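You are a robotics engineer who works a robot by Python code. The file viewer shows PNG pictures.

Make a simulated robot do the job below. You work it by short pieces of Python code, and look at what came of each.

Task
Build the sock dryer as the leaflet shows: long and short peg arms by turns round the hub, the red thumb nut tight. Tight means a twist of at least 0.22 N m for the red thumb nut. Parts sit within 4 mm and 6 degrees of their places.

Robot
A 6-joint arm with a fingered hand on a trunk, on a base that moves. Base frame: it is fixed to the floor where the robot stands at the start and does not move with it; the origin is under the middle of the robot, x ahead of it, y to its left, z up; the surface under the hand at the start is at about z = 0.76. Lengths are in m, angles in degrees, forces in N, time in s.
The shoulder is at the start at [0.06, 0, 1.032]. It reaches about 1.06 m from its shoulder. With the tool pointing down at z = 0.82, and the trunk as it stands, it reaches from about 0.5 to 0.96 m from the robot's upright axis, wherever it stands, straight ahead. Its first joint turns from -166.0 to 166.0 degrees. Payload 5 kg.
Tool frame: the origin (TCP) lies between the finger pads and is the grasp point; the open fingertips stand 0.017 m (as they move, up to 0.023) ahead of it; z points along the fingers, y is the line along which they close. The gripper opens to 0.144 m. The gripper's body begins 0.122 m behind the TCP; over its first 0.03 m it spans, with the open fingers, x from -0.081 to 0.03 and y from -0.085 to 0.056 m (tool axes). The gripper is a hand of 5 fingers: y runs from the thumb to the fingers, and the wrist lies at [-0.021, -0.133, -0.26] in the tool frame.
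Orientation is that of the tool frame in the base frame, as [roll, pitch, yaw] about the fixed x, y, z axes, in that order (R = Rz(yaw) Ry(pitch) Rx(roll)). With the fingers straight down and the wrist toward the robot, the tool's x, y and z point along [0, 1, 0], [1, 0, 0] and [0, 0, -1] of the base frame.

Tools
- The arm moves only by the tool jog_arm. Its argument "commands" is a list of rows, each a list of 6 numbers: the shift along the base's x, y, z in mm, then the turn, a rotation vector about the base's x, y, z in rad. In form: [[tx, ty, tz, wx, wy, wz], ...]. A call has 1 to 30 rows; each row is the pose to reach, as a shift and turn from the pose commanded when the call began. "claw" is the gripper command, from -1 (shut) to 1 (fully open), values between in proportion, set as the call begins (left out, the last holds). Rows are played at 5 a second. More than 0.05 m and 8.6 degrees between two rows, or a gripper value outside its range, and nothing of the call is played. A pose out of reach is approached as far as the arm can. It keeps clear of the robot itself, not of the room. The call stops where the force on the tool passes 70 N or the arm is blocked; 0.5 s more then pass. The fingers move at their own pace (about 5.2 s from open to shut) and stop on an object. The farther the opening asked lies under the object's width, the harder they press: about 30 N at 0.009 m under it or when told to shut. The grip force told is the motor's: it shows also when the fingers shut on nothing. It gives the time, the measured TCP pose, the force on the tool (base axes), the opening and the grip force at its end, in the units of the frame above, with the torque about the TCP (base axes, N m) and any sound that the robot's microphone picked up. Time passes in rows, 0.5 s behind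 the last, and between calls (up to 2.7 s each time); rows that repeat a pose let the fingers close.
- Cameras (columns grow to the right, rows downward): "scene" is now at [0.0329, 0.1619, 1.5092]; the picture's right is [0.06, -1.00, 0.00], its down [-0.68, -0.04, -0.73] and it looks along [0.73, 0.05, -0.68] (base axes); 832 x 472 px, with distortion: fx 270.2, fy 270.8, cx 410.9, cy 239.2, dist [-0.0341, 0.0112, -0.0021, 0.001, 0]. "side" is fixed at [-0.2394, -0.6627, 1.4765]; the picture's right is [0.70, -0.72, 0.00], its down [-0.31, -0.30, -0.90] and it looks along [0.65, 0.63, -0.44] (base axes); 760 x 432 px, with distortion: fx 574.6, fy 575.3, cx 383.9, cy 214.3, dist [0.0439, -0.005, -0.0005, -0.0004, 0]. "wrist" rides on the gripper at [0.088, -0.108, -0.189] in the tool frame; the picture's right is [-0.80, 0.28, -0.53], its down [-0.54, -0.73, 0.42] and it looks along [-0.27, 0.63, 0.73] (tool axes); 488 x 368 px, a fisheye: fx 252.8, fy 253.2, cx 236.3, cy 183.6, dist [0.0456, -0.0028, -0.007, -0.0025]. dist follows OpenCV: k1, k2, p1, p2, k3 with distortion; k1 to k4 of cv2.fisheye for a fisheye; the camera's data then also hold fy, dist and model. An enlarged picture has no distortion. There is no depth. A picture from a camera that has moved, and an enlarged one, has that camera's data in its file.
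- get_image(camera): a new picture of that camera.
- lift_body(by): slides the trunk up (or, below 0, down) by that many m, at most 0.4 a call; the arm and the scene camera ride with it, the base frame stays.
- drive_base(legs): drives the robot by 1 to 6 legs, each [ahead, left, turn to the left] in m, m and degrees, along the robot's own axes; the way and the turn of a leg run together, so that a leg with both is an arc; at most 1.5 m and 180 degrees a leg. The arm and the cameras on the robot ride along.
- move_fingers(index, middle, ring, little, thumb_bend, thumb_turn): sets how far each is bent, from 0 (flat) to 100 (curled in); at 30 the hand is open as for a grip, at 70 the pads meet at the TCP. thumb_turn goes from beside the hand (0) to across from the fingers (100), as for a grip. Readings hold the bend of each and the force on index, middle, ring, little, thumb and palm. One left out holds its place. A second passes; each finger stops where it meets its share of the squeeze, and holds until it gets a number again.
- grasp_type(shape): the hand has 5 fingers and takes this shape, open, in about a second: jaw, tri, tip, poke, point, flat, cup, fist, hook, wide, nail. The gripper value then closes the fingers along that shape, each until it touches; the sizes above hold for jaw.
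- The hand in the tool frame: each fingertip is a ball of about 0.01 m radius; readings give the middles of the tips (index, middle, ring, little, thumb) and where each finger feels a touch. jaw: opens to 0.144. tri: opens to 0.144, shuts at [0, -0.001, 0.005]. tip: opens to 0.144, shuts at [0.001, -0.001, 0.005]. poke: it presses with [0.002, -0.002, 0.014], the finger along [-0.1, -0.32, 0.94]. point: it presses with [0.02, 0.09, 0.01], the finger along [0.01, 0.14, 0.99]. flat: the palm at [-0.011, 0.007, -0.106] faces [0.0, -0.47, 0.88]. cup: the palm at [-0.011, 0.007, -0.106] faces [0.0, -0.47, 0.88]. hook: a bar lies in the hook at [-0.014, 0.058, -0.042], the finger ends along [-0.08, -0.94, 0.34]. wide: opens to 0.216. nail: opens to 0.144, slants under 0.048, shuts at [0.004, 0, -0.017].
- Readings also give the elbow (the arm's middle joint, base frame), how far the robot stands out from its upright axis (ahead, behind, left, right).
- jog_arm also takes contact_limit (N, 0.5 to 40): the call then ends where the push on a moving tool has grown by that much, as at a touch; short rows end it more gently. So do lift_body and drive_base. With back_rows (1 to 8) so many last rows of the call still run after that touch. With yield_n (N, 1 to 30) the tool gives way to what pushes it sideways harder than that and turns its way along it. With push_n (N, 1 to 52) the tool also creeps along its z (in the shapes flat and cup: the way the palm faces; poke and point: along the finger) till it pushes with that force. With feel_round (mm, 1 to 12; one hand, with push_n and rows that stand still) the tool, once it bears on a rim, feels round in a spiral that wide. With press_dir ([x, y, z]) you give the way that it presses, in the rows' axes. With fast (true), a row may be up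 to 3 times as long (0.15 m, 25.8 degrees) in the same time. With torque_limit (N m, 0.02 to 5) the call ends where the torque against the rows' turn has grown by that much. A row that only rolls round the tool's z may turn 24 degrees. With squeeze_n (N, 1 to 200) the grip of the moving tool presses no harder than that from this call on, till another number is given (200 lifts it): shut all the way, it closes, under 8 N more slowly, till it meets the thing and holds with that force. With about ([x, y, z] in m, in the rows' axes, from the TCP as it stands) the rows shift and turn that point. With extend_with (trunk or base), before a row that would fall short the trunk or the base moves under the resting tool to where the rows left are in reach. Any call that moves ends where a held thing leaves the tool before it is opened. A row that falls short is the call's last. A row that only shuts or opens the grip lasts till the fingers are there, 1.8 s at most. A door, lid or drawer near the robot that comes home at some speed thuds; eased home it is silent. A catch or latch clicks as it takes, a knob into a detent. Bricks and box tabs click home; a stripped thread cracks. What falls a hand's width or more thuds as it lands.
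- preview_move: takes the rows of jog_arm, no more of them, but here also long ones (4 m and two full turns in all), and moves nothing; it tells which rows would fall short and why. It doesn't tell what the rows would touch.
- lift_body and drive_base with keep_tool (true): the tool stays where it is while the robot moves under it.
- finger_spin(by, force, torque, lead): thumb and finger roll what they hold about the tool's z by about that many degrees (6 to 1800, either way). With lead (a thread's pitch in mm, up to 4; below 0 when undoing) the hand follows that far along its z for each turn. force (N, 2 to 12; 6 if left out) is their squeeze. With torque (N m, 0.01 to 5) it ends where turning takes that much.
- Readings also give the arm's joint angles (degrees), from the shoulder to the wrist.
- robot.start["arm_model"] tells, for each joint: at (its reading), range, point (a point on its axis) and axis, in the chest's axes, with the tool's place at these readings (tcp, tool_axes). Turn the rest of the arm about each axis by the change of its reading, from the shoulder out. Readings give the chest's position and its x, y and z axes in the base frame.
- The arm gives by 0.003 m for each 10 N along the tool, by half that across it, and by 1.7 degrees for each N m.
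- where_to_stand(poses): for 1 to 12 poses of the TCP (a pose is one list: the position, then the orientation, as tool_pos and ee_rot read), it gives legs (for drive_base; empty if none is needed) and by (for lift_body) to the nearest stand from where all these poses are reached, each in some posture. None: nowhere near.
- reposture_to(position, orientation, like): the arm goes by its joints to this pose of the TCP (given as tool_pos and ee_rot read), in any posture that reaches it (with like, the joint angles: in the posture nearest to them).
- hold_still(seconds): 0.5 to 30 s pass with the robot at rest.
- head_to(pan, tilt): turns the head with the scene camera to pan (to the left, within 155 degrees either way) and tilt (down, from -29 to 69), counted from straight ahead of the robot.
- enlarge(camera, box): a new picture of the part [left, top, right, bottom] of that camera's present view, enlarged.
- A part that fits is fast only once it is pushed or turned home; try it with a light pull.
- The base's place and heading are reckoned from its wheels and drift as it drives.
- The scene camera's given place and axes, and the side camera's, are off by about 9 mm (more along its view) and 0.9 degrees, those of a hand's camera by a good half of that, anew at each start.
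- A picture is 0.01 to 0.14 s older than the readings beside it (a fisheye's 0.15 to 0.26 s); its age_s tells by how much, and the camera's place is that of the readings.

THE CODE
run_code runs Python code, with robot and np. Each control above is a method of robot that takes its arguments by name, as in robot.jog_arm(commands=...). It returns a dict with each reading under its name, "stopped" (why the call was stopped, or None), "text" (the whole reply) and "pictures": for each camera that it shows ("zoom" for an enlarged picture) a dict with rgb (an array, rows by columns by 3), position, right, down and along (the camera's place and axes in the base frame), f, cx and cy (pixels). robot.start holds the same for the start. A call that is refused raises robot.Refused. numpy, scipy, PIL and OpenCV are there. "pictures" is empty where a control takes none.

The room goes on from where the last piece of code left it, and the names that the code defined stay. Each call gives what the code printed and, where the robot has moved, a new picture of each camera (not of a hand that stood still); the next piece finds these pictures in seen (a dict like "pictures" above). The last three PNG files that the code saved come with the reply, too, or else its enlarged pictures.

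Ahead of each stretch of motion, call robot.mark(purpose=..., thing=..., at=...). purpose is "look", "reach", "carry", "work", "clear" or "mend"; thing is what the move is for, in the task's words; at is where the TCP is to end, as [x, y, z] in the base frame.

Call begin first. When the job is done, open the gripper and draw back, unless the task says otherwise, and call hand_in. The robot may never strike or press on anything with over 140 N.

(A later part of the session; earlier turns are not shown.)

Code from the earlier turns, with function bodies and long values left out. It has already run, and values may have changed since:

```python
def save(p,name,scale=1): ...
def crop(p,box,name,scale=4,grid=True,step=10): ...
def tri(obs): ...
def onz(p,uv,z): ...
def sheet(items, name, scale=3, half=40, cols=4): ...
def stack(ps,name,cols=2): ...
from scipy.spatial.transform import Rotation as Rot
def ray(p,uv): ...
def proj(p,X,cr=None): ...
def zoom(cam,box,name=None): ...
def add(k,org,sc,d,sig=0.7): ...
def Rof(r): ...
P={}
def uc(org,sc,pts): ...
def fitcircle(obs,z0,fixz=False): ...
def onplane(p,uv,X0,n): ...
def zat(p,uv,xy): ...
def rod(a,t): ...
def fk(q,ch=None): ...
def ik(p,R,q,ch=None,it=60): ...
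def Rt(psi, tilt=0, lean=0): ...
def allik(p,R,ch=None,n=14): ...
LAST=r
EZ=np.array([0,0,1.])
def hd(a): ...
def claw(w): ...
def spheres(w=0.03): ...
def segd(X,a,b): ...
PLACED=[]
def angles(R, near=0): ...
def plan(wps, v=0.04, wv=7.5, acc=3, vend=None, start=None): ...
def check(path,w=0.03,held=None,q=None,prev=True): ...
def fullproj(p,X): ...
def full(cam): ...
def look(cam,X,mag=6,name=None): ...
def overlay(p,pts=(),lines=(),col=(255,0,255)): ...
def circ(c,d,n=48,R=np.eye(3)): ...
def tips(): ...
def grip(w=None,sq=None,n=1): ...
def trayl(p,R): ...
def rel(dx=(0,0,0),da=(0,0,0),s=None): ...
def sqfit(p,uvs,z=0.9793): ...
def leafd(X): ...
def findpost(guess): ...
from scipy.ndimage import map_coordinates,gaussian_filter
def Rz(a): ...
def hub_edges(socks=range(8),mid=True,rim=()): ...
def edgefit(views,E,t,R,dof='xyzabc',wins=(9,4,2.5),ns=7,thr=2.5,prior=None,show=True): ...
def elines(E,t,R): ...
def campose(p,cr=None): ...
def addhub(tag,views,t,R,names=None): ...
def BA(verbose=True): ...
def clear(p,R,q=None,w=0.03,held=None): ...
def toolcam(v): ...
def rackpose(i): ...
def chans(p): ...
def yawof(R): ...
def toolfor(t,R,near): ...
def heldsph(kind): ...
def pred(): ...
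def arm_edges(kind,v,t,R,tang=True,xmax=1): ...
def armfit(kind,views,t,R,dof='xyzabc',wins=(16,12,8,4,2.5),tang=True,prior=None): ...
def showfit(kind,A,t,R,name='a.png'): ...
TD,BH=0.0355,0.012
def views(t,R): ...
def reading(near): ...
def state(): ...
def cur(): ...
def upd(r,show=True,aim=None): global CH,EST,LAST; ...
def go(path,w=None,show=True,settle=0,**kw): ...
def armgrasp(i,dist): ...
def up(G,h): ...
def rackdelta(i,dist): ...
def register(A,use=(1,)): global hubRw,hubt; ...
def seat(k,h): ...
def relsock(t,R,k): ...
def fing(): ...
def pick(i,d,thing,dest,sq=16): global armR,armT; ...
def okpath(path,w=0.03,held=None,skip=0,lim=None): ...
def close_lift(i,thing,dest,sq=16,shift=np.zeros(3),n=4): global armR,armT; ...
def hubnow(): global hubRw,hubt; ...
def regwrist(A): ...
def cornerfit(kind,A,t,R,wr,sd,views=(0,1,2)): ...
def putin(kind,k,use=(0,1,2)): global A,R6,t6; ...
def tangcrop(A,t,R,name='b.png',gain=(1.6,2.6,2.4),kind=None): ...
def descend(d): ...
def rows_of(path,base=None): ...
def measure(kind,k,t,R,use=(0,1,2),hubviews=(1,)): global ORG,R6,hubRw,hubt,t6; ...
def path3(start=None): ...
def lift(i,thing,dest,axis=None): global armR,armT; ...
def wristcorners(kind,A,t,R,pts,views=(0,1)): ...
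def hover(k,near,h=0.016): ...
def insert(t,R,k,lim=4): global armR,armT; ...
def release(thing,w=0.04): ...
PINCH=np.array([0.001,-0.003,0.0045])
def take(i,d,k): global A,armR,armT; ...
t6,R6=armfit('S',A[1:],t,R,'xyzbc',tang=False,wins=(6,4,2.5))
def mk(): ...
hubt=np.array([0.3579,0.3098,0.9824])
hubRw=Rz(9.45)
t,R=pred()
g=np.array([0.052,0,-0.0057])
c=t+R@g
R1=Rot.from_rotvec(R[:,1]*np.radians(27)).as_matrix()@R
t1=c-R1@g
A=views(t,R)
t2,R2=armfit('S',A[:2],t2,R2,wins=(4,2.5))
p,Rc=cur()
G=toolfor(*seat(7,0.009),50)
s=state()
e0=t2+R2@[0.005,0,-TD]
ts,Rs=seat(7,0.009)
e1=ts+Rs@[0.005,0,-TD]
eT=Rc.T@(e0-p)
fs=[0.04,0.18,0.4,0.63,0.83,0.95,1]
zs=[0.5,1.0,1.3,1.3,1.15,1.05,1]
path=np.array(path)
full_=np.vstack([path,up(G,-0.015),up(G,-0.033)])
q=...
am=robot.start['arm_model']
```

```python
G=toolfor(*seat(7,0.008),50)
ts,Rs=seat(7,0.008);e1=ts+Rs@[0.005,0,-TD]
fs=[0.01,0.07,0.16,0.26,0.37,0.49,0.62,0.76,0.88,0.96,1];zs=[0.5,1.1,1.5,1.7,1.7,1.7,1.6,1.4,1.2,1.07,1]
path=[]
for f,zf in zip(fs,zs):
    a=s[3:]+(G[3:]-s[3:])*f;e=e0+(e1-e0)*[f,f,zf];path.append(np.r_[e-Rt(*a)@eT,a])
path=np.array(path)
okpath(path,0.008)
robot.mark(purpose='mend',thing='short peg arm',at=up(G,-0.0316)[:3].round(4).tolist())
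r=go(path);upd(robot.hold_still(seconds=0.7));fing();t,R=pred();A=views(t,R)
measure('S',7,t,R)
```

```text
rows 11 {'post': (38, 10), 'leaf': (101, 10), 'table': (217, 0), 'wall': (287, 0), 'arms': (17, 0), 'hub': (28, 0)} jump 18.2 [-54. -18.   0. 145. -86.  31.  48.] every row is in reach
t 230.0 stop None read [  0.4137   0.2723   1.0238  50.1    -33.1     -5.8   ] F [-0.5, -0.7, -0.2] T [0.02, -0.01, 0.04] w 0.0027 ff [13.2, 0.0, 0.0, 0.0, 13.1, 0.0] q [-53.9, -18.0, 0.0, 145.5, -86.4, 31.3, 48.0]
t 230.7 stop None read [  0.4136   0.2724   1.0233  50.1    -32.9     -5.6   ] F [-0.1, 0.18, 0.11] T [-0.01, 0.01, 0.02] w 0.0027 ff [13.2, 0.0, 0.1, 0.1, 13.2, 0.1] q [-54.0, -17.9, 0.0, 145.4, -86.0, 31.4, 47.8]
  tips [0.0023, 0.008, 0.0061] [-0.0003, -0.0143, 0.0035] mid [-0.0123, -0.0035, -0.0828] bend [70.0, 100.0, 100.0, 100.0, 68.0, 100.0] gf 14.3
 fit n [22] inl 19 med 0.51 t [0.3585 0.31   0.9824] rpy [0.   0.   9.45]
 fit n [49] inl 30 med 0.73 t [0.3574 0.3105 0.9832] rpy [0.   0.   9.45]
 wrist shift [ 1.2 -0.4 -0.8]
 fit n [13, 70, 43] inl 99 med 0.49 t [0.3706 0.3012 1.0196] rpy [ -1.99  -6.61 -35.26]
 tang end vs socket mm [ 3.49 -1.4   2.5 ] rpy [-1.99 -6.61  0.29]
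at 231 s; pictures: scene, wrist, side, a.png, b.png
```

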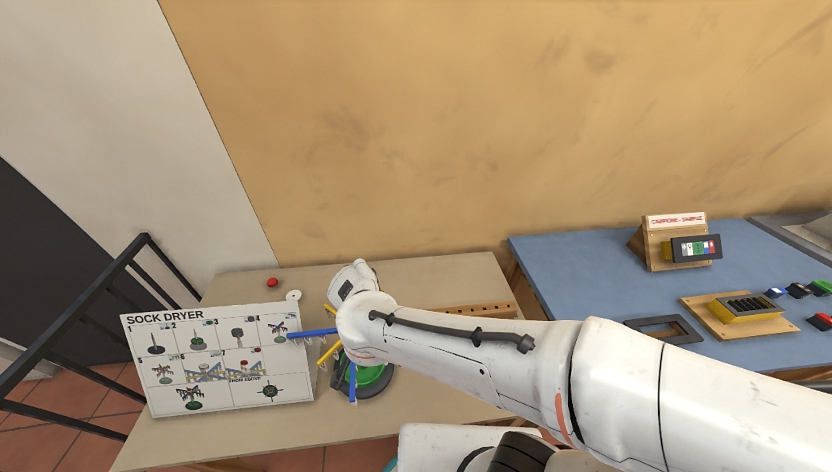

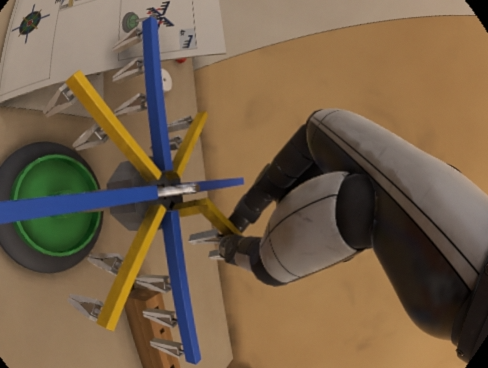

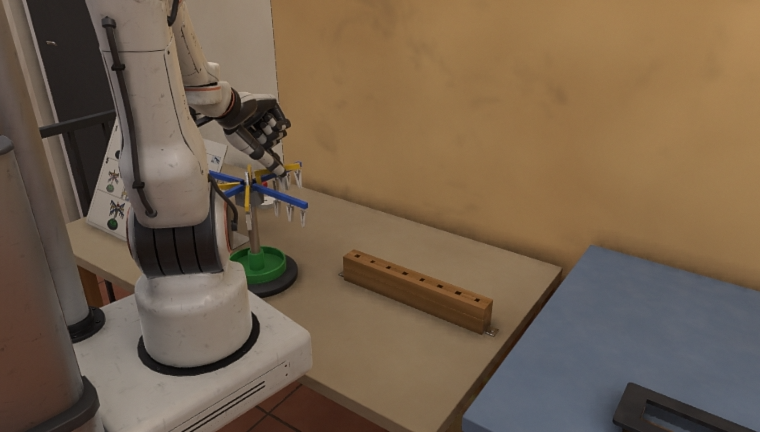

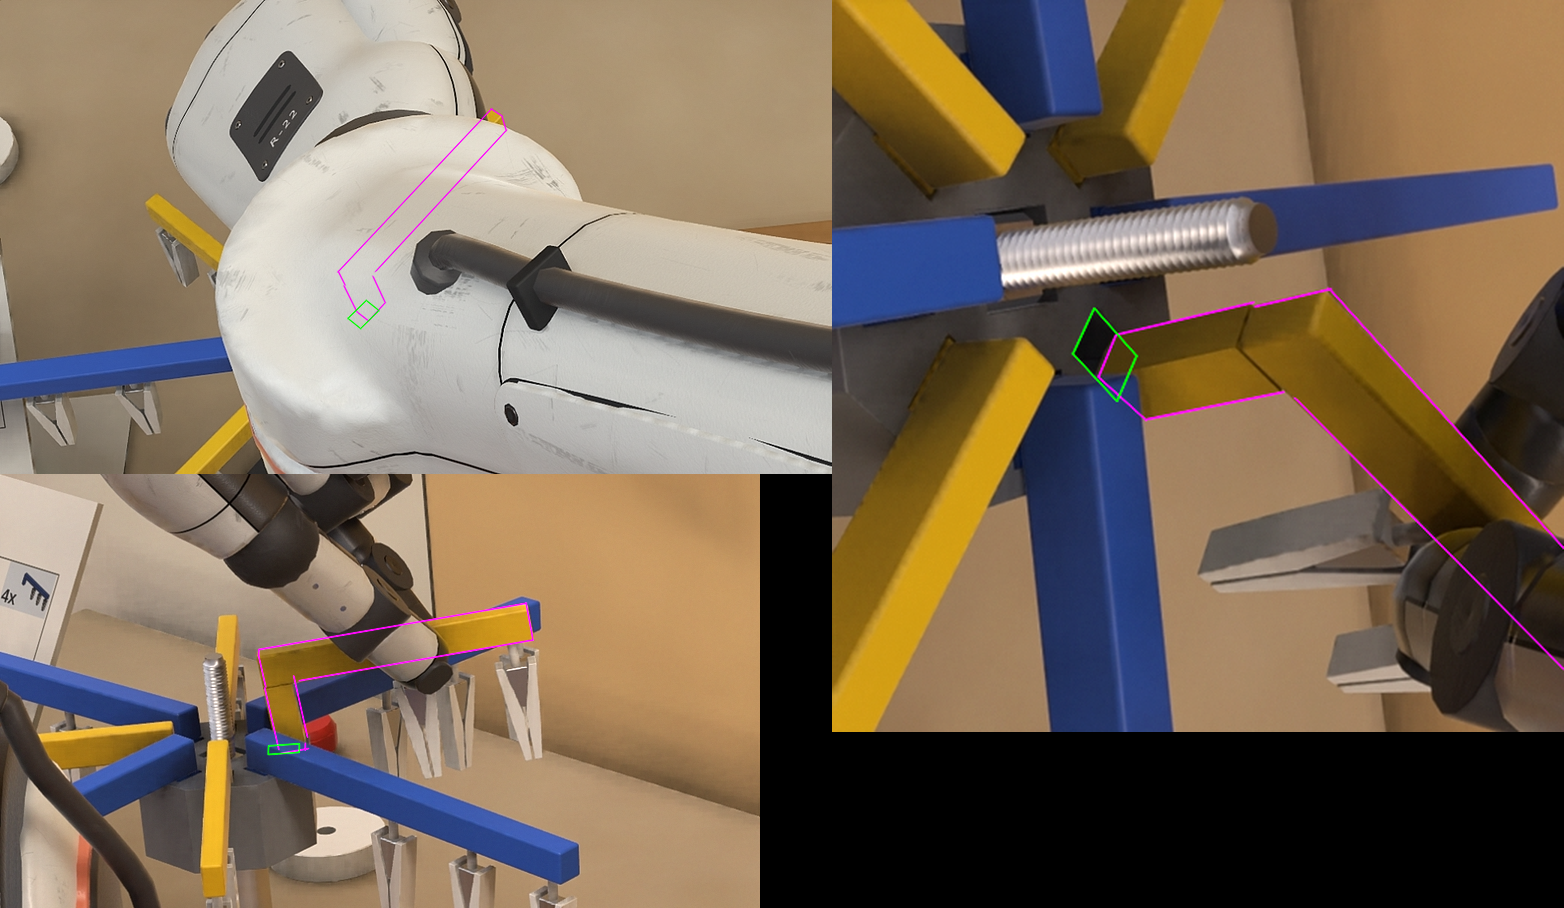

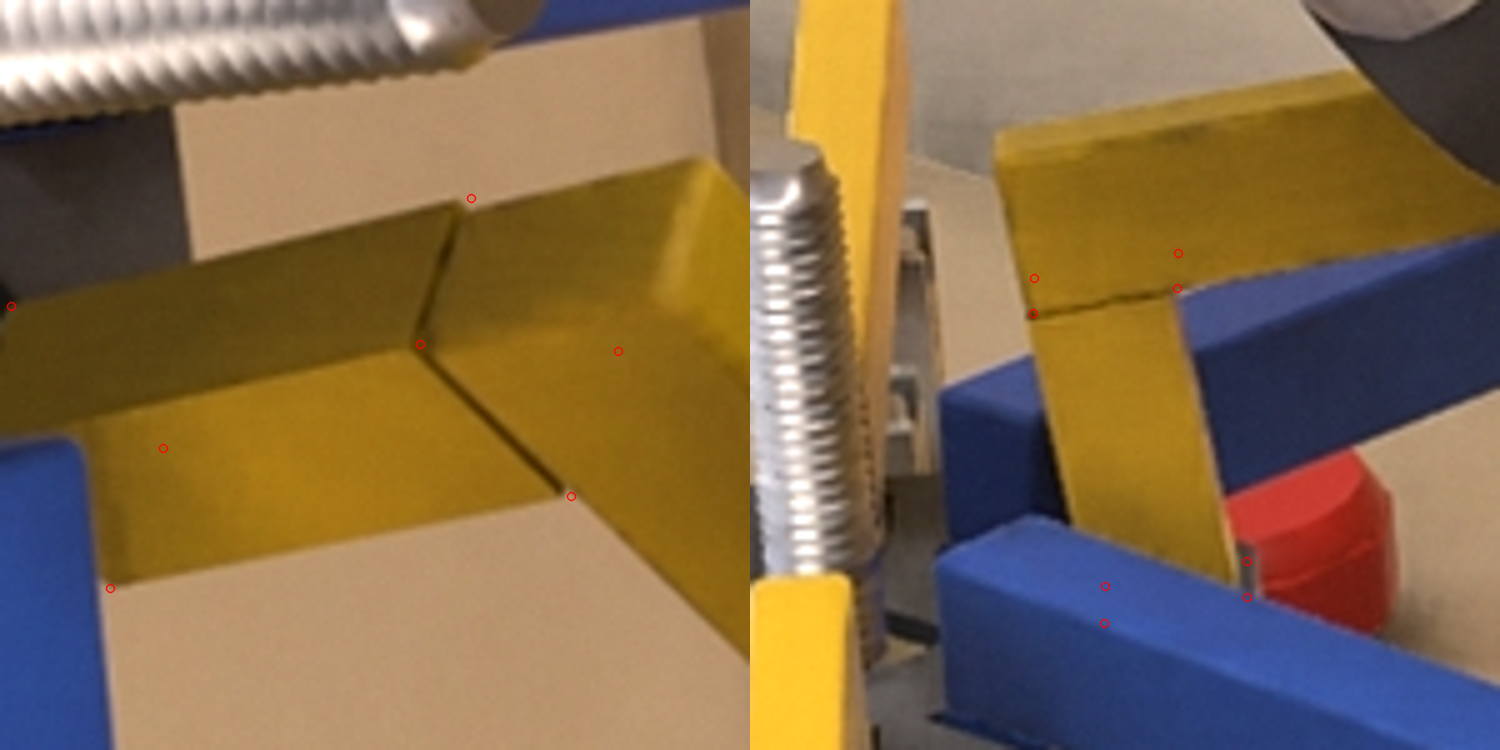

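```python
p,Rc=cur();armT=Rc.T@(t6-p);armR=Rc.T@R6
s=state();G=toolfor(*seat(7,0.007),50);print(s,G)
path=np.array([s+(G-s)*f for f in (0.3,0.7,1)])
r=go(path);upd(robot.hold_still(seconds=0.5));fing();t,R=pred();A=views(t,R)
measure('S',7,t,R)
```

```text
[  0.414    0.2727   1.0234  50.0225 -32.9278  -5.6772] [  0.4145   0.2723   1.0228  49.0542 -26.1736  -7.2798]
t 232.4 stop None read [  0.4163   0.2721   1.0228  48.9    -26.2     -7.1   ] F [0.0, 0.2, -0.7] T [0.03, -0.04, 0.0] w 0.0011 ff [13.3, 0.0, 0.2, 0.0, 13.4, 0.0] q [-48.4, -19.7, 0.0, 145.5, -75.3, 22.3, 43.8]
t 232.9 stop None read [  0.4161   0.2722   1.0229  48.9    -26.2     -7.1   ] F [0.01, 0.31, -0.12] T [0.03, 0.04, -0.02] w 0.0011 ff [13.2, 0.0, 0.0, 0.0, 13.4, 0.0] q [-48.4, -19.8, 0.0, 145.5, -75.4, 22.3, 43.8]
  tips [0.0023, 0.008, 0.0061] [-0.0003, -0.0143, 0.0035] mid [-0.0123, -0.0035, -0.0828] bend [70.0, 100.0, 100.0, 100.0, 69.0, 100.0] gf 14.2
 fit n [22] inl 17 med 0.58 t [0.358  0.3092 0.9824] rpy [0.   0.   9.45]
 fit n [54] inl 41 med 0.42 t [0.3561 0.3109 0.9819] rpy [0.   0.   9.45]
 wrist shift [ 1.9 -1.7  0.5]
 fit n [78, 52] inl 88 med 0.62 t [0.3708 0.3    1.0235] rpy [  1.71  -1.43 -36.89]
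 tang end vs socket mm [1.12 0.9  5.8 ] rpy [ 1.71 -1.43 -1.34]
at 233 s; pictures: scene, wrist, side, a.png, b.png
```

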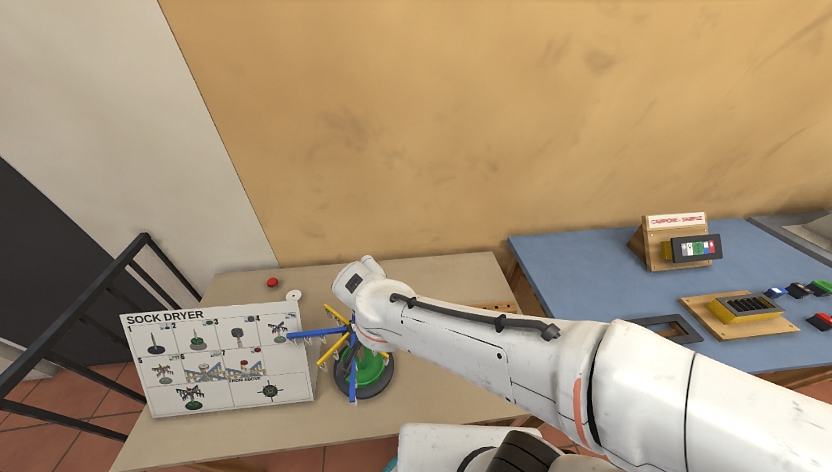

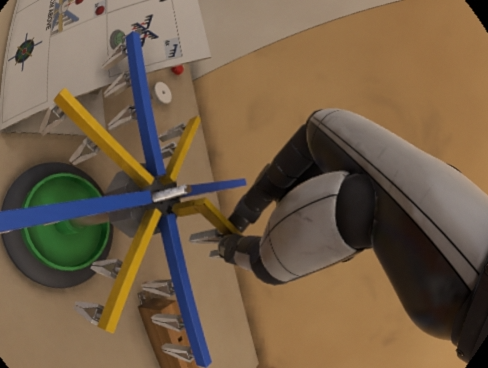

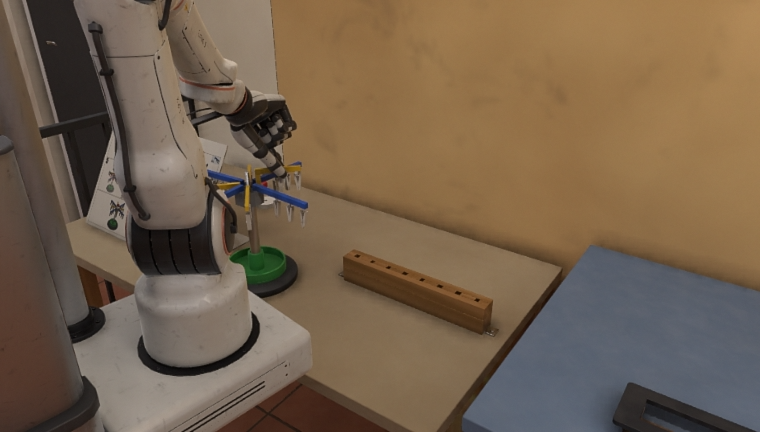

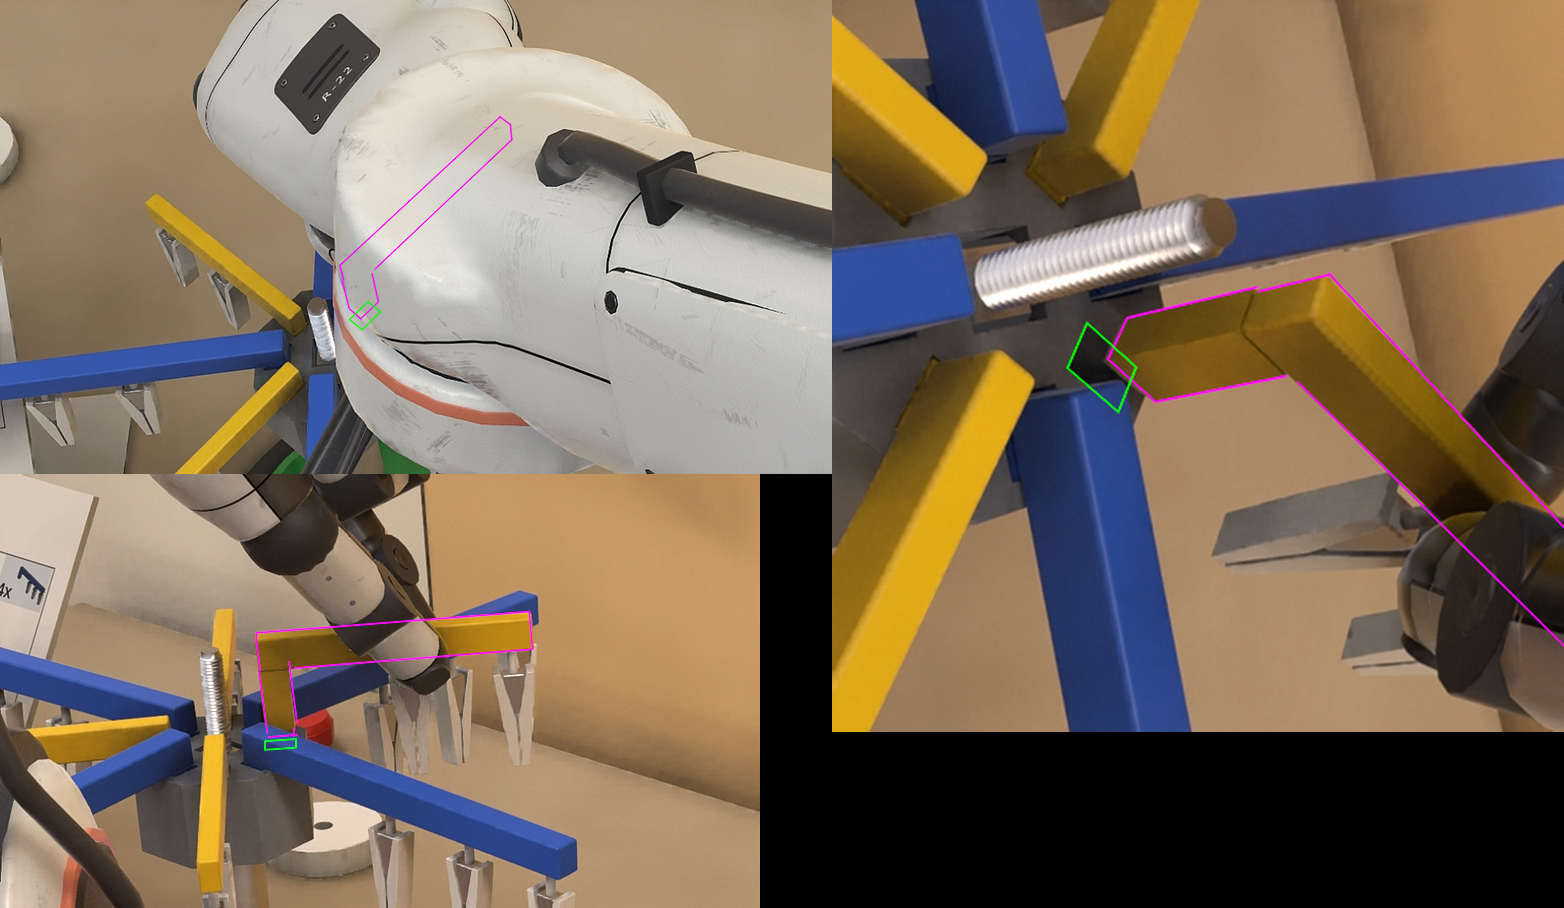

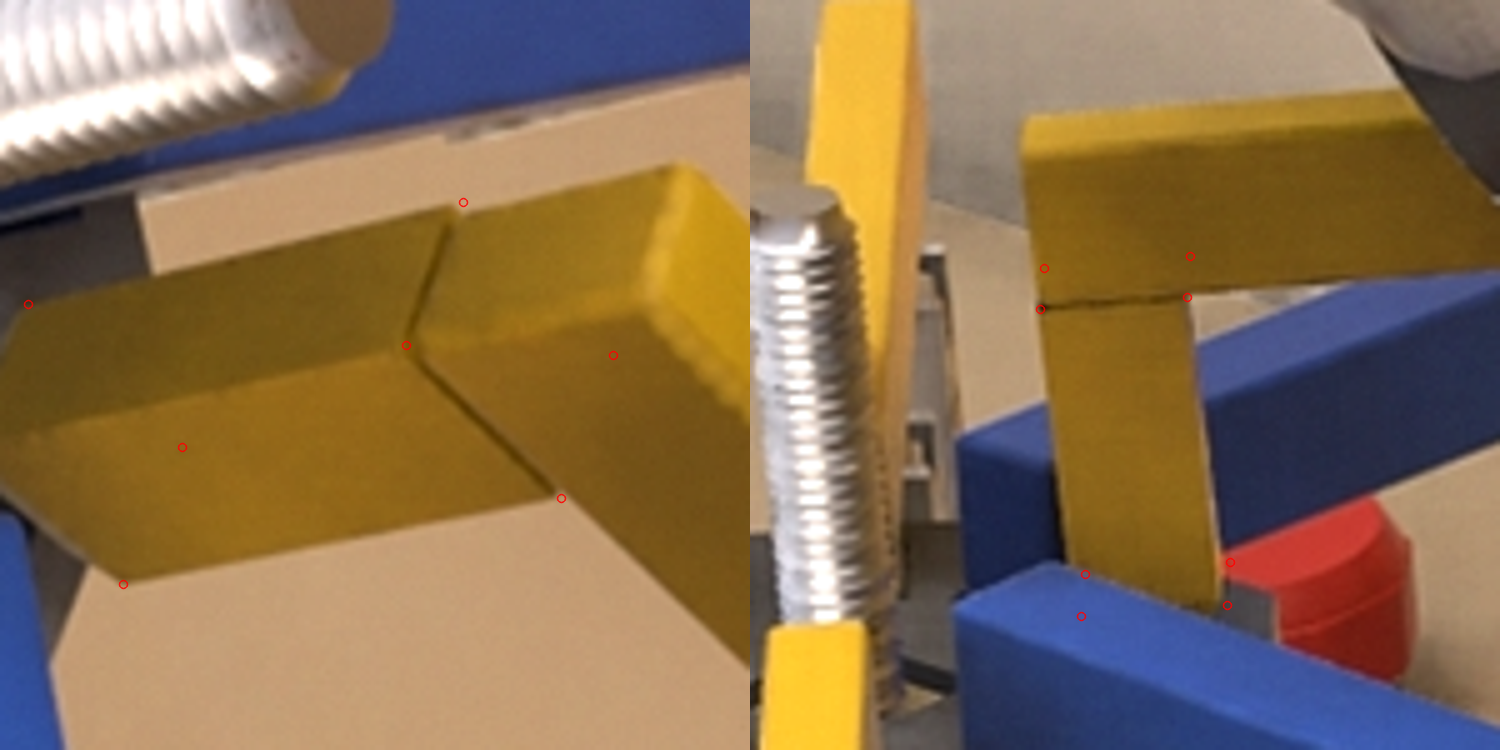

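```python
p,Rc=cur();armT=Rc.T@(t6-p);armR=Rc.T@R6
Rs=hubRw@Rz(45*7);c=Rs@[-0.0007,-0.0006,0]
path=np.array([rel(c-0.001*EZ),rel(c-0.003*EZ),rel(c-0.0055*EZ),rel(c-0.008*EZ),rel(c-0.010*EZ)])
r=go(path,contact_limit=3);fing();t,R=pred();A=views(t,R)
regwrist(A);t6,R6=armfit('S',A[1:],t,R,'xyzbc',tang=False,wins=(10,6,4,2.5));e=relsock(t6,R6,7);showfit('S',A,t6,R6)
```

```text
t 234.4 stop None read [  0.4135   0.2721   1.0127  49.     -26.1     -7.2   ] F [0.3, 0.0, -1.2] T [0.0, -0.02, 0.03] w 0.0011 ff [13.3, 0.0, 0.0, 0.1, 13.5, 0.0] q [-48.7, -18.7, 0.0, 146.3, -80.3, 21.9, 49.4]
  tips [0.0023, 0.008, 0.0061] [-0.0003, -0.0143, 0.0035] mid [-0.0123, -0.0035, -0.0828] bend [70.0, 100.0, 100.0, 100.0, 69.0, 100.0] gf 13.8
 fit n [24] inl 17 med 0.61 t [0.3614 0.3096 0.9818] rpy [0.   0.   9.45]
 wrist shift [-3.4 -0.4  0.6]
 fit n [71, 20] inl 65 med 0.55 t [0.368  0.2982 1.0142] rpy [  1.74  -1.37 -34.71]
 tang end vs socket mm [-0.21 -1.99 -3.51] rpy [ 1.74 -1.37  0.84]
at 234 s; pictures: scene, wrist, side, a.png
```

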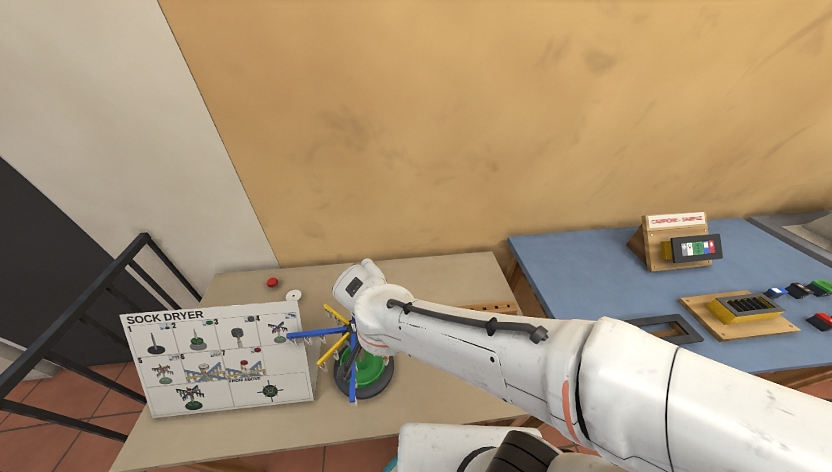

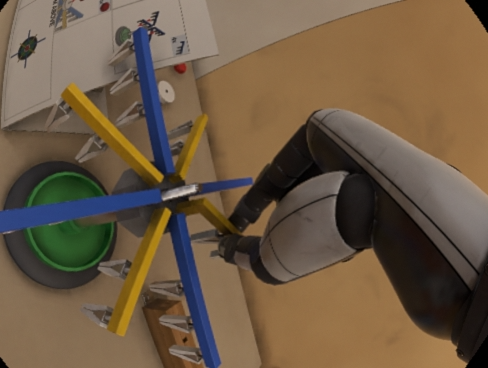

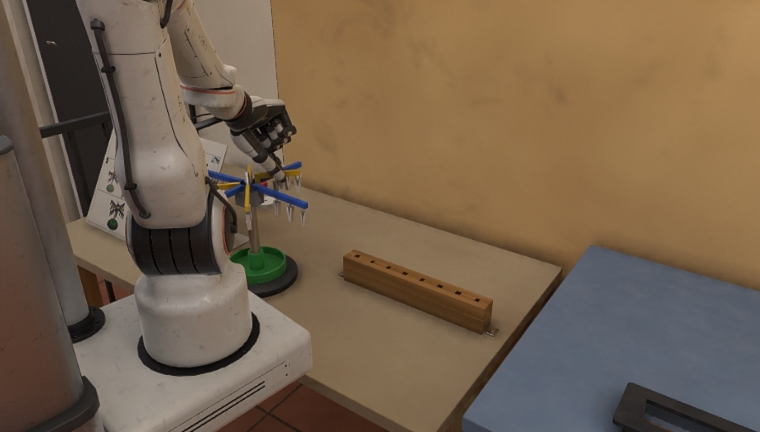

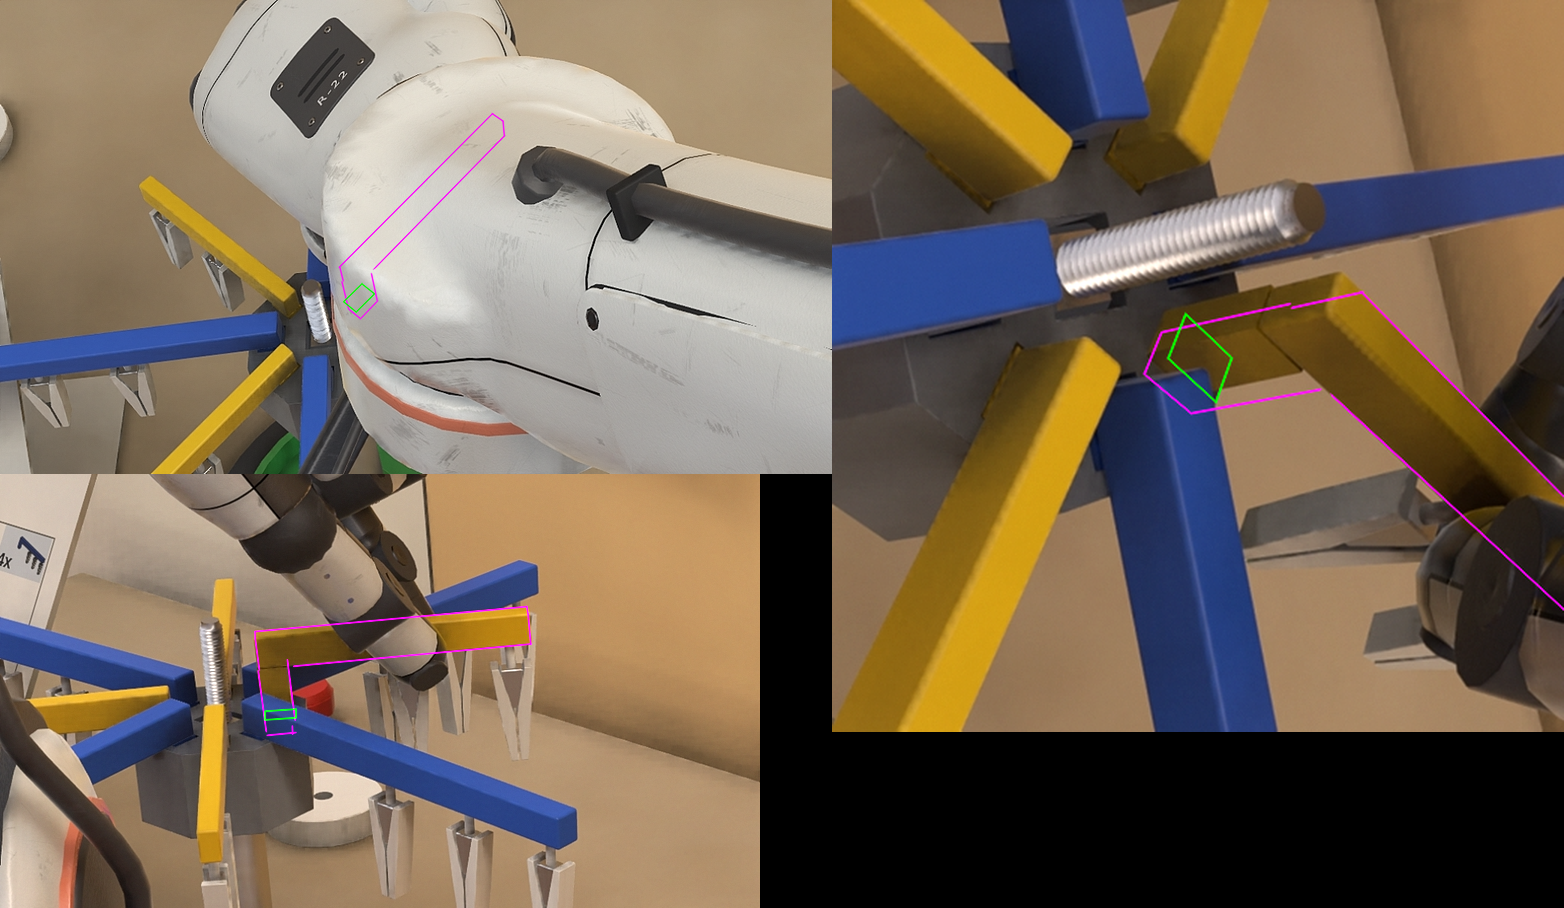

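```python
aim=rel(-0.0195*EZ)
r=upd(robot.lift_body(by=-0.0195,contact_limit=5),aim=aim);fing();print(r['chest position'])
t,R=pred();A=views(t,R)
t6,R6=armfit('S',A[1:2],t,R,'xzb',tang=False,wins=(10,6,4,2.5));e=relsock(t6,R6,7);showfit('S',A,t6,R6)
```

```text
t 236.3 stop None read [  0.4138   0.2722   0.9926  48.8    -26.1     -7.1   ] F [-0.7, -0.7, 0.2] T [0.0, 0.0, 0.02] w 0.0011 ff [13.4, 0.0, 0.0, 0.0, 13.4, 0.0] q [-48.6, -18.7, 0.0, 146.4, -80.4, 21.8, 49.5]
  tips [0.0023, 0.008, 0.0061] [-0.0003, -0.0143, 0.0035] mid [-0.0123, -0.0035, -0.0828] bend [70.0, 100.0, 100.0, 100.0, 69.0, 100.0] gf 13.6
[0.0009, 0.0008, 1.0921]
 fit n [57] inl 45 med 0.5 t [0.3703 0.3    0.994 ] rpy [  1.91  -1.67 -36.96]
 tang end vs socket mm [  0.9    0.71 -23.73] rpy [ 1.91 -1.67 -1.41]
at 236 s; pictures: scene, wrist, side, a.png
```

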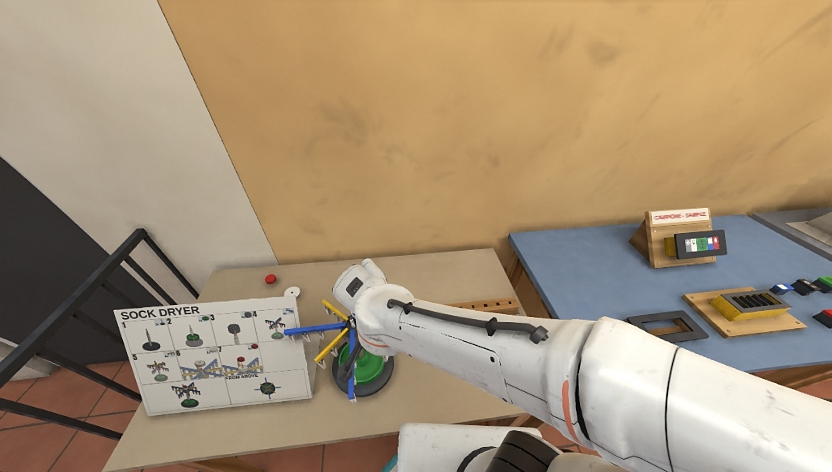

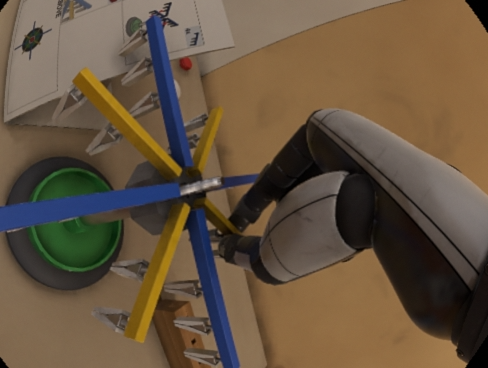

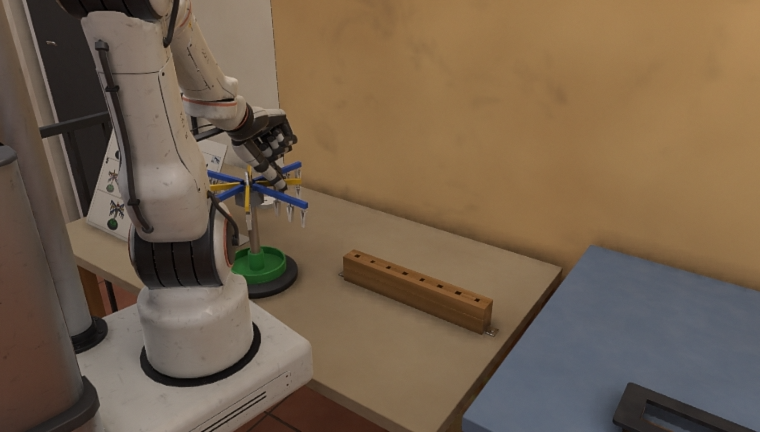

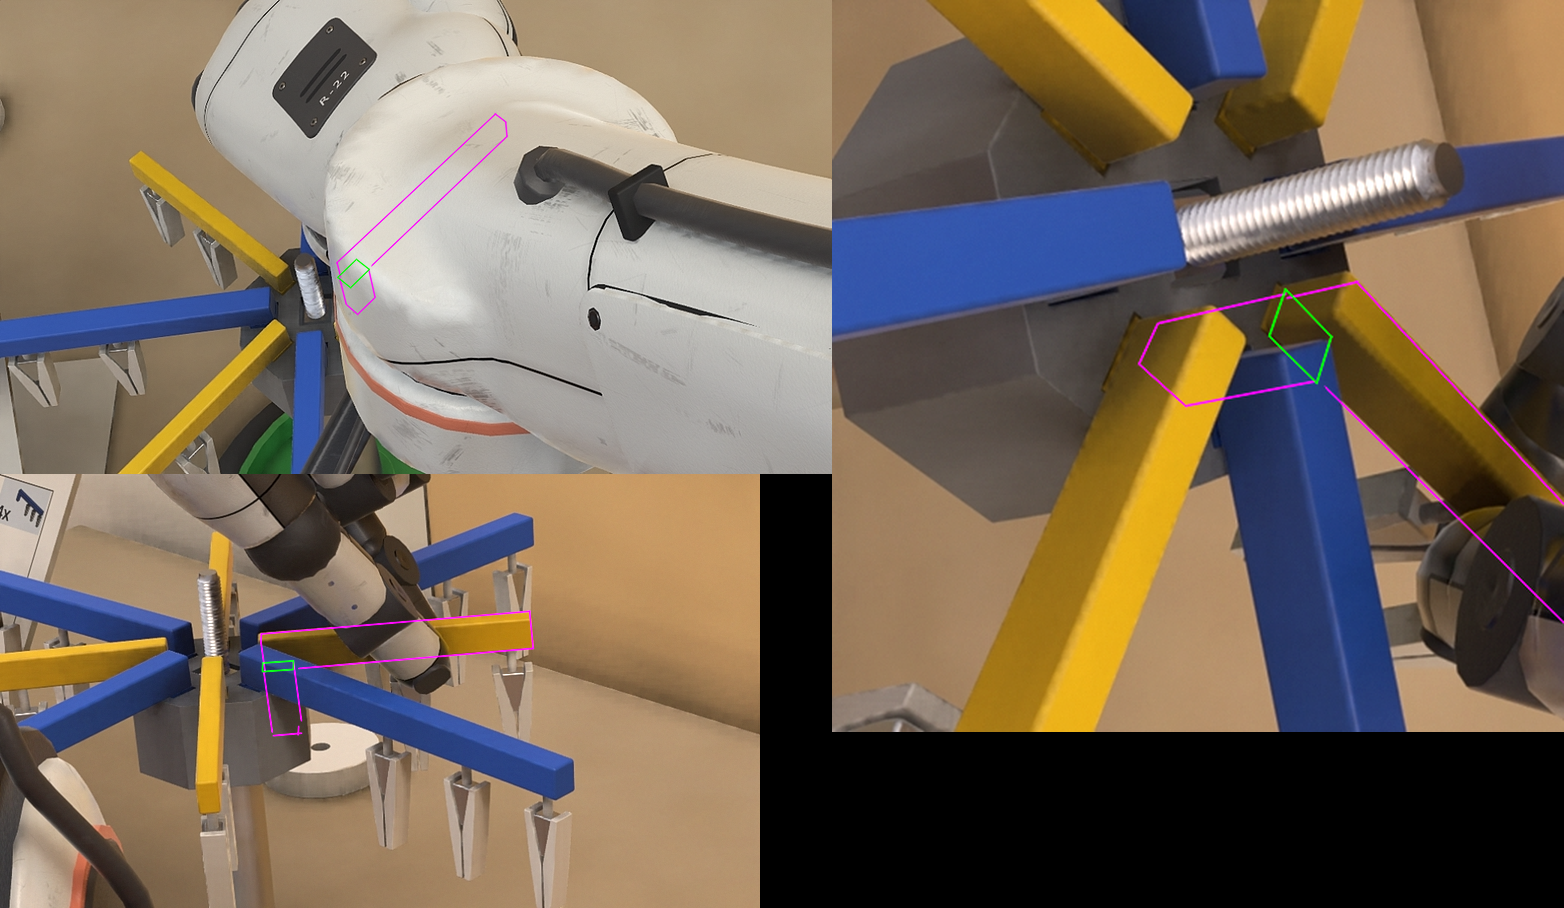

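```python
FREE=[];PLACED.append((-35.5,0.11));print(PLACED)
v=look('wrist',np.r_[hubt[:2],1.005],7);v2=look('side',np.r_[hubt[:2],1.005],20)
def pitch(v,z0,z1,offs):
    side=np.cross(EZ,np.r_[hubt[:2],1.0]-np.array(v['position']));side/=np.linalg.norm(side);fr=np.cross(EZ,side)
    zs=np.arange(z0,z1,0.00005);out=[]
    for o in offs:
        X=np.r_[hubt[:2],0]+side*o+fr*np.sqrt(max(0.004**2-o*o,0))+zs[:,None]*EZ
        u=proj(v,X);g=map_coordinates(v['rgb'].astype(float).mean(2),u.T[::-1],order=1);g=(g-np.polyval(np.polyfit(zs-1,g,3),zs-1))*np.hanning(len(g))
        ps=np.arange(0.0008,0.003,0.000005);S=[abs((g*np.exp(2j*np.pi*zs/p_)).sum()) for p_ in ps];out.append((round(ps[np.argmax(S)]*1000,3),round(max(S))))
    return out
print(pitch(v,0.992,1.014,[-0.002,0,0.002]),pitch(v2,0.997,1.014,[-0.002,0,0.002]))
L=zoom('scene',[135,335,315,420])
stack([v,v2],'a.png',2);save(L['rgb'],'b.png',1.8)
for name,z in (('wash',0.777),('nut',0.777)):
  for psi in range(-40,181,20):
    s_=np.r_[P[name][:2],z,psi,0,0];q=np.array(LAST['joint angles'],float)
    for w_ in plan([rel(0.08*EZ),np.r_[0.58,0.45,1.08,psi,0,0],up(s_,0.15),s_]): q,ok=ik(w_[:3],Rt(*w_[3:]),q)
    print(name,psi,ok,q.round(),{k:round(v_*1000) for k,v_ in clear(s_[:3],Rt(*s_[3:]),q,0.075).items()})
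```

```text
[(-80.5, 0.16), (9.5, 0.16), (99.5, 0.16), (189.5, 0.16), (55, 0.11), (145, 0.11), (235, 0.11), (-35.5, 0.11)]
[(np.float64(1.21), 264), (np.float64(1.255), 3430), (np.float64(1.26), 2509)] [(np.float64(1.225), 197), (np.float64(1.265), 753), (np.float64(1.245), 525)]
wash -40 False [-58.  79.   0.  28. -64.  95.  79.] {'post': 90, 'leaf': -9, 'table': 0, 'wall': 80, 'arms': 57, 'hub': 271}
wash -20 True [-58.  76.   0.  34. -62.  79.  70.] {'post': 96, 'leaf': -7, 'table': 0, 'wall': 68, 'arms': 62, 'hub': 262}
wash 0 True [-56.  65.   0.  55. -58.  54.  68.] {'post': 115, 'leaf': 2, 'table': 0, 'wall': 64, 'arms': 76, 'hub': 218}
wash 20 True [-53.  60.   0.  65. -50.  34.  55.] {'post': 109, 'leaf': 10, 'table': 0, 'wall': 59, 'arms': 74, 'hub': 184}
wash 40 True [-49.  58.   0.  68. -22.  21.  18.] {'post': 100, 'leaf': 25, 'table': 0, 'wall': 47, 'arms': 63, 'hub': 169}
wash 60 True [-45.  60.   0.  65.  19.  25. -42.] {'post': 101, 'leaf': 49, 'table': 0, 'wall': 44, 'arms': 69, 'hub': 178}
wash 80 True [-42.  65.   0.  54.  28.  42. -76.] {'post': 100, 'leaf': 66, 'table': 0, 'wall': 52, 'arms': 70, 'hub': 177}
wash 100 True [-40.  77.   0.  32.  20.  67. -96.] {'post': 74, 'leaf': 91, 'table': 0, 'wall': 69, 'arms': 57, 'hub': 177}
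wash 120 False [ -39.   77.    0.   31.   16.   81. -116.] {'post': 74, 'leaf': 97, 'table': 0, 'wall': 31, 'arms': 55, 'hub': 203}
wash 140 False [ -40.   80.    0.   25.    7.   97. -135.] {'post': 61, 'leaf': 90, 'table': 0, 'wall': -5, 'arms': 52, 'hub': 247}
wash 160 False [ -41.   80.    0.   25.   -2.  109. -154.] {'post': 59, 'leaf': 79, 'table': 0, 'wall': -29, 'arms': 59, 'hub': 298}
wash 180 False [ -43.   80.    0.   25.  -10.  116. -169.] {'post': 57, 'leaf': 64, 'table': 0, 'wall': -38, 'arms': 69, 'hub': 295}
nut -40 False [-59.  77.   0.  31. -57.  87.  85.] {'post': 100, 'leaf': -5, 'table': 0, 'wall': 7, 'arms': 64, 'hub': 388}
nut -20 False [-58.  79.   0.  28. -56.  78.  69.] {'post': 89, 'leaf': -7, 'table': 0, 'wall': -5, 'arms': 58, 'hub': 378}
nut 0 False [-56.  90.   0.   8. -51.  73.  45.] {'post': 42, 'leaf': -23, 'table': 0, 'wall': -9, 'arms': 26, 'hub': 334}
nut 20 False [-54.  93.   0.   2. -39.  64.  24.] {'post': 17, 'leaf': -28, 'table': 0, 'wall': -14, 'arms': 16, 'hub': 301}
nut 40 False [-51.  79.   0.  28. -20.  42.   6.] {'post': 60, 'leaf': 13, 'table': 0, 'wall': -26, 'arms': 58, 'hub': 285}
nut 60 False [-47.  90.   0.   8.  -5.  53. -30.] {'post': 6, 'leaf': 10, 'table': 0, 'wall': -29, 'arms': 22, 'hub': 290}
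nut 80 False [-45.  79.   0.  29.  14.  50. -61.] {'post': 59, 'leaf': 50, 'table': 0, 'wall': -21, 'arms': 61, 'hub': 296}
nut 100 False [-43.  93.   0.   2.   9.  75. -83.] {'post': -2, 'leaf': 48, 'table': 0, 'wall': -4, 'arms': 19, 'hub': 293}
nut 120 False [ -42.   80.    0.   25.   14.   78. -108.] {'post': 56, 'leaf': 70, 'table': 0, 'wall': -42, 'arms': 62, 'hub': 314}
nut 140 False [ -42.   90.    0.    6.    4.  100. -127.] {'post': 13, 'leaf': 57, 'table': 0, 'wall': -79, 'arms': 33, 'hub': 354}
nut 160 False [ -43.   92.    0.    2.   -4.  115. -147.] {'post': 2, 'leaf': 45, 'table': 0, 'wall': -102, 'arms': 27, 'hub': 403}
nut 180 False [ -45.   79.    0.   26.   -5.  110. -163.] {'post': 61, 'leaf': 53, 'table': 0, 'wall': -111, 'arms': 68, 'hub': 411}
at 236 s; pictures: a.png, b.png
```

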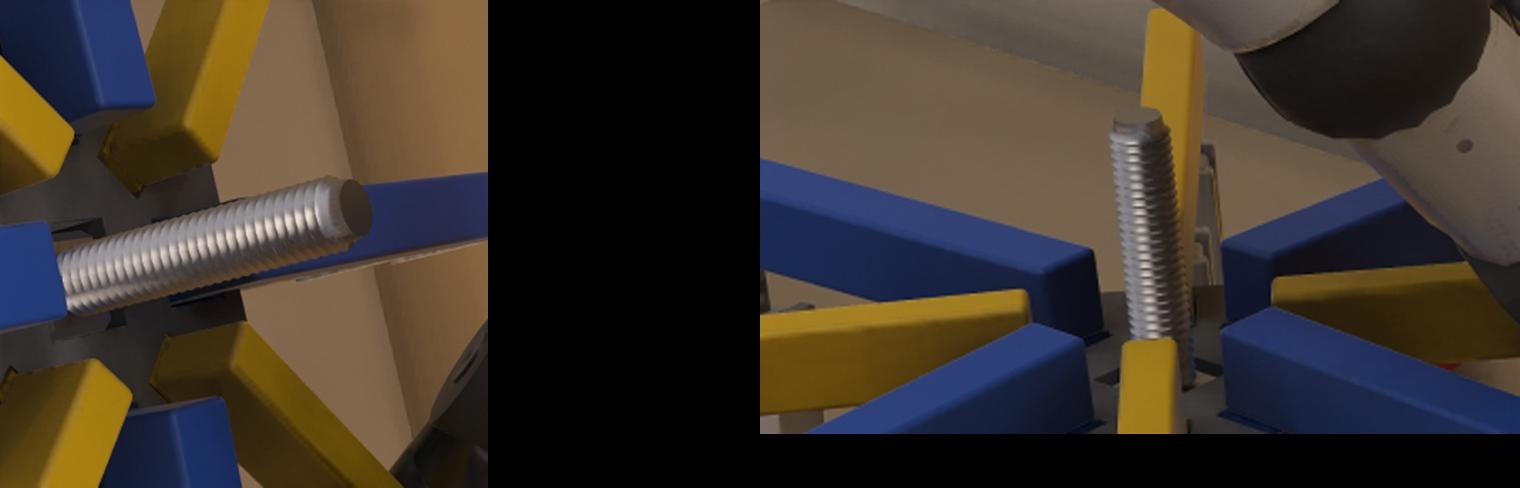

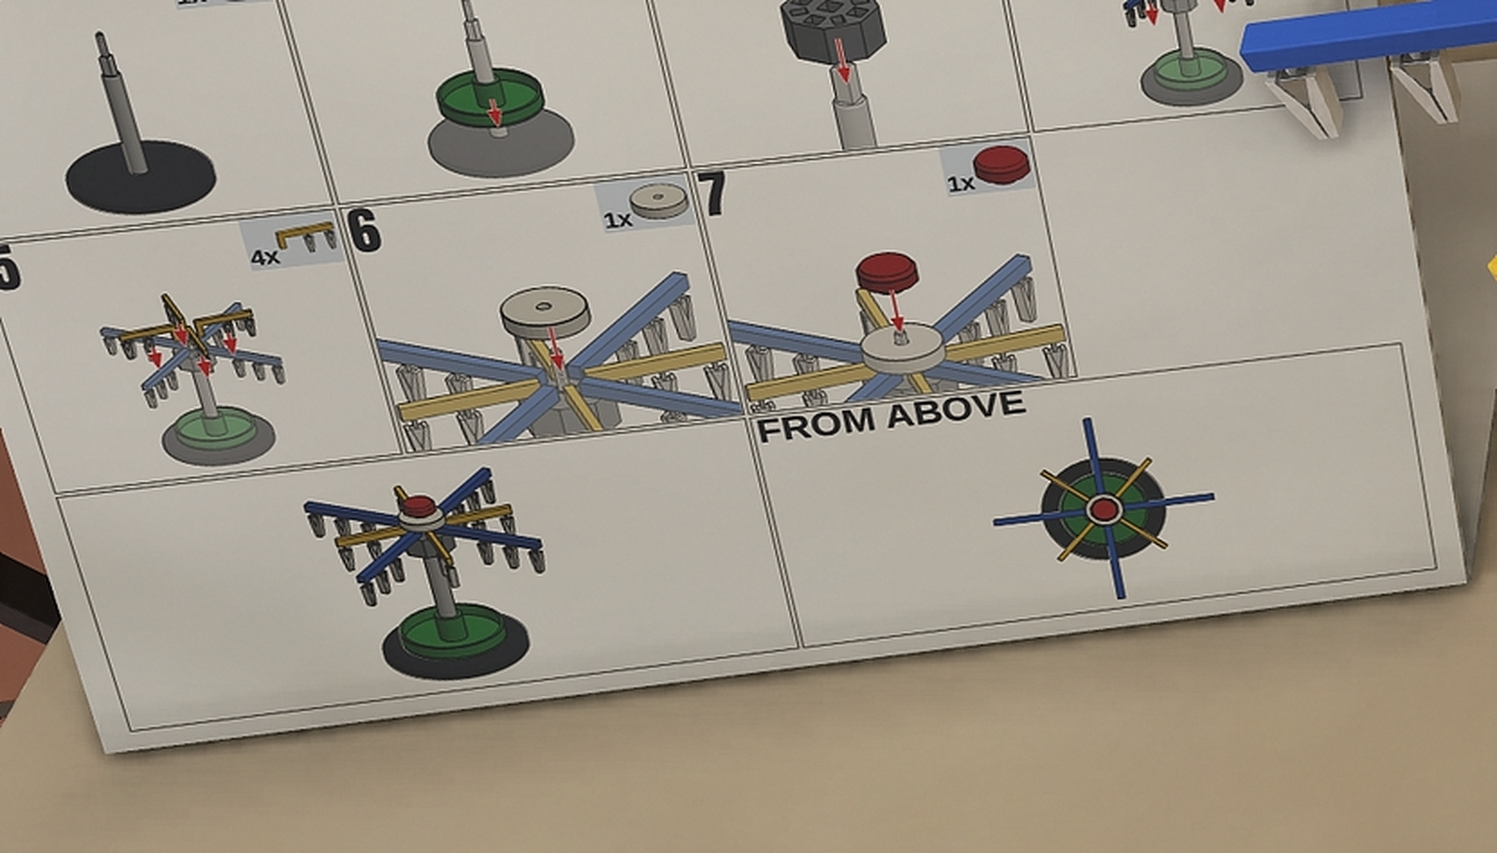

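```python
for psi in (20,50,80,100):
    R_=Rt(psi,0,0);e=Rot.from_matrix(R_).as_euler('xyz',degrees=True)
    print(psi,robot.where_to_stand(poses=[[*P['nut'][:2],0.777,*e]])['text'])
Z1=zoom('scene',[280,330,600,472]);Z2=zoom('side',[0,230,480,432])
stack([Z1,Z2],'a.png',1)
```

```text
20 legs: [[0.0, 0.3, 0.0]]
by: 0.0
50 legs: [[0.0, 0.3, 0.0]]
by: 0.0
80 legs: [[0.15, 0.225, 0.0]]
by: -0.3
100 legs: [[0.075, 0.375, 0.0], [0.0, 0.0, 15.0]]
by: 0.0
at 236 s; pictures: scene, wrist, side, a.png
```

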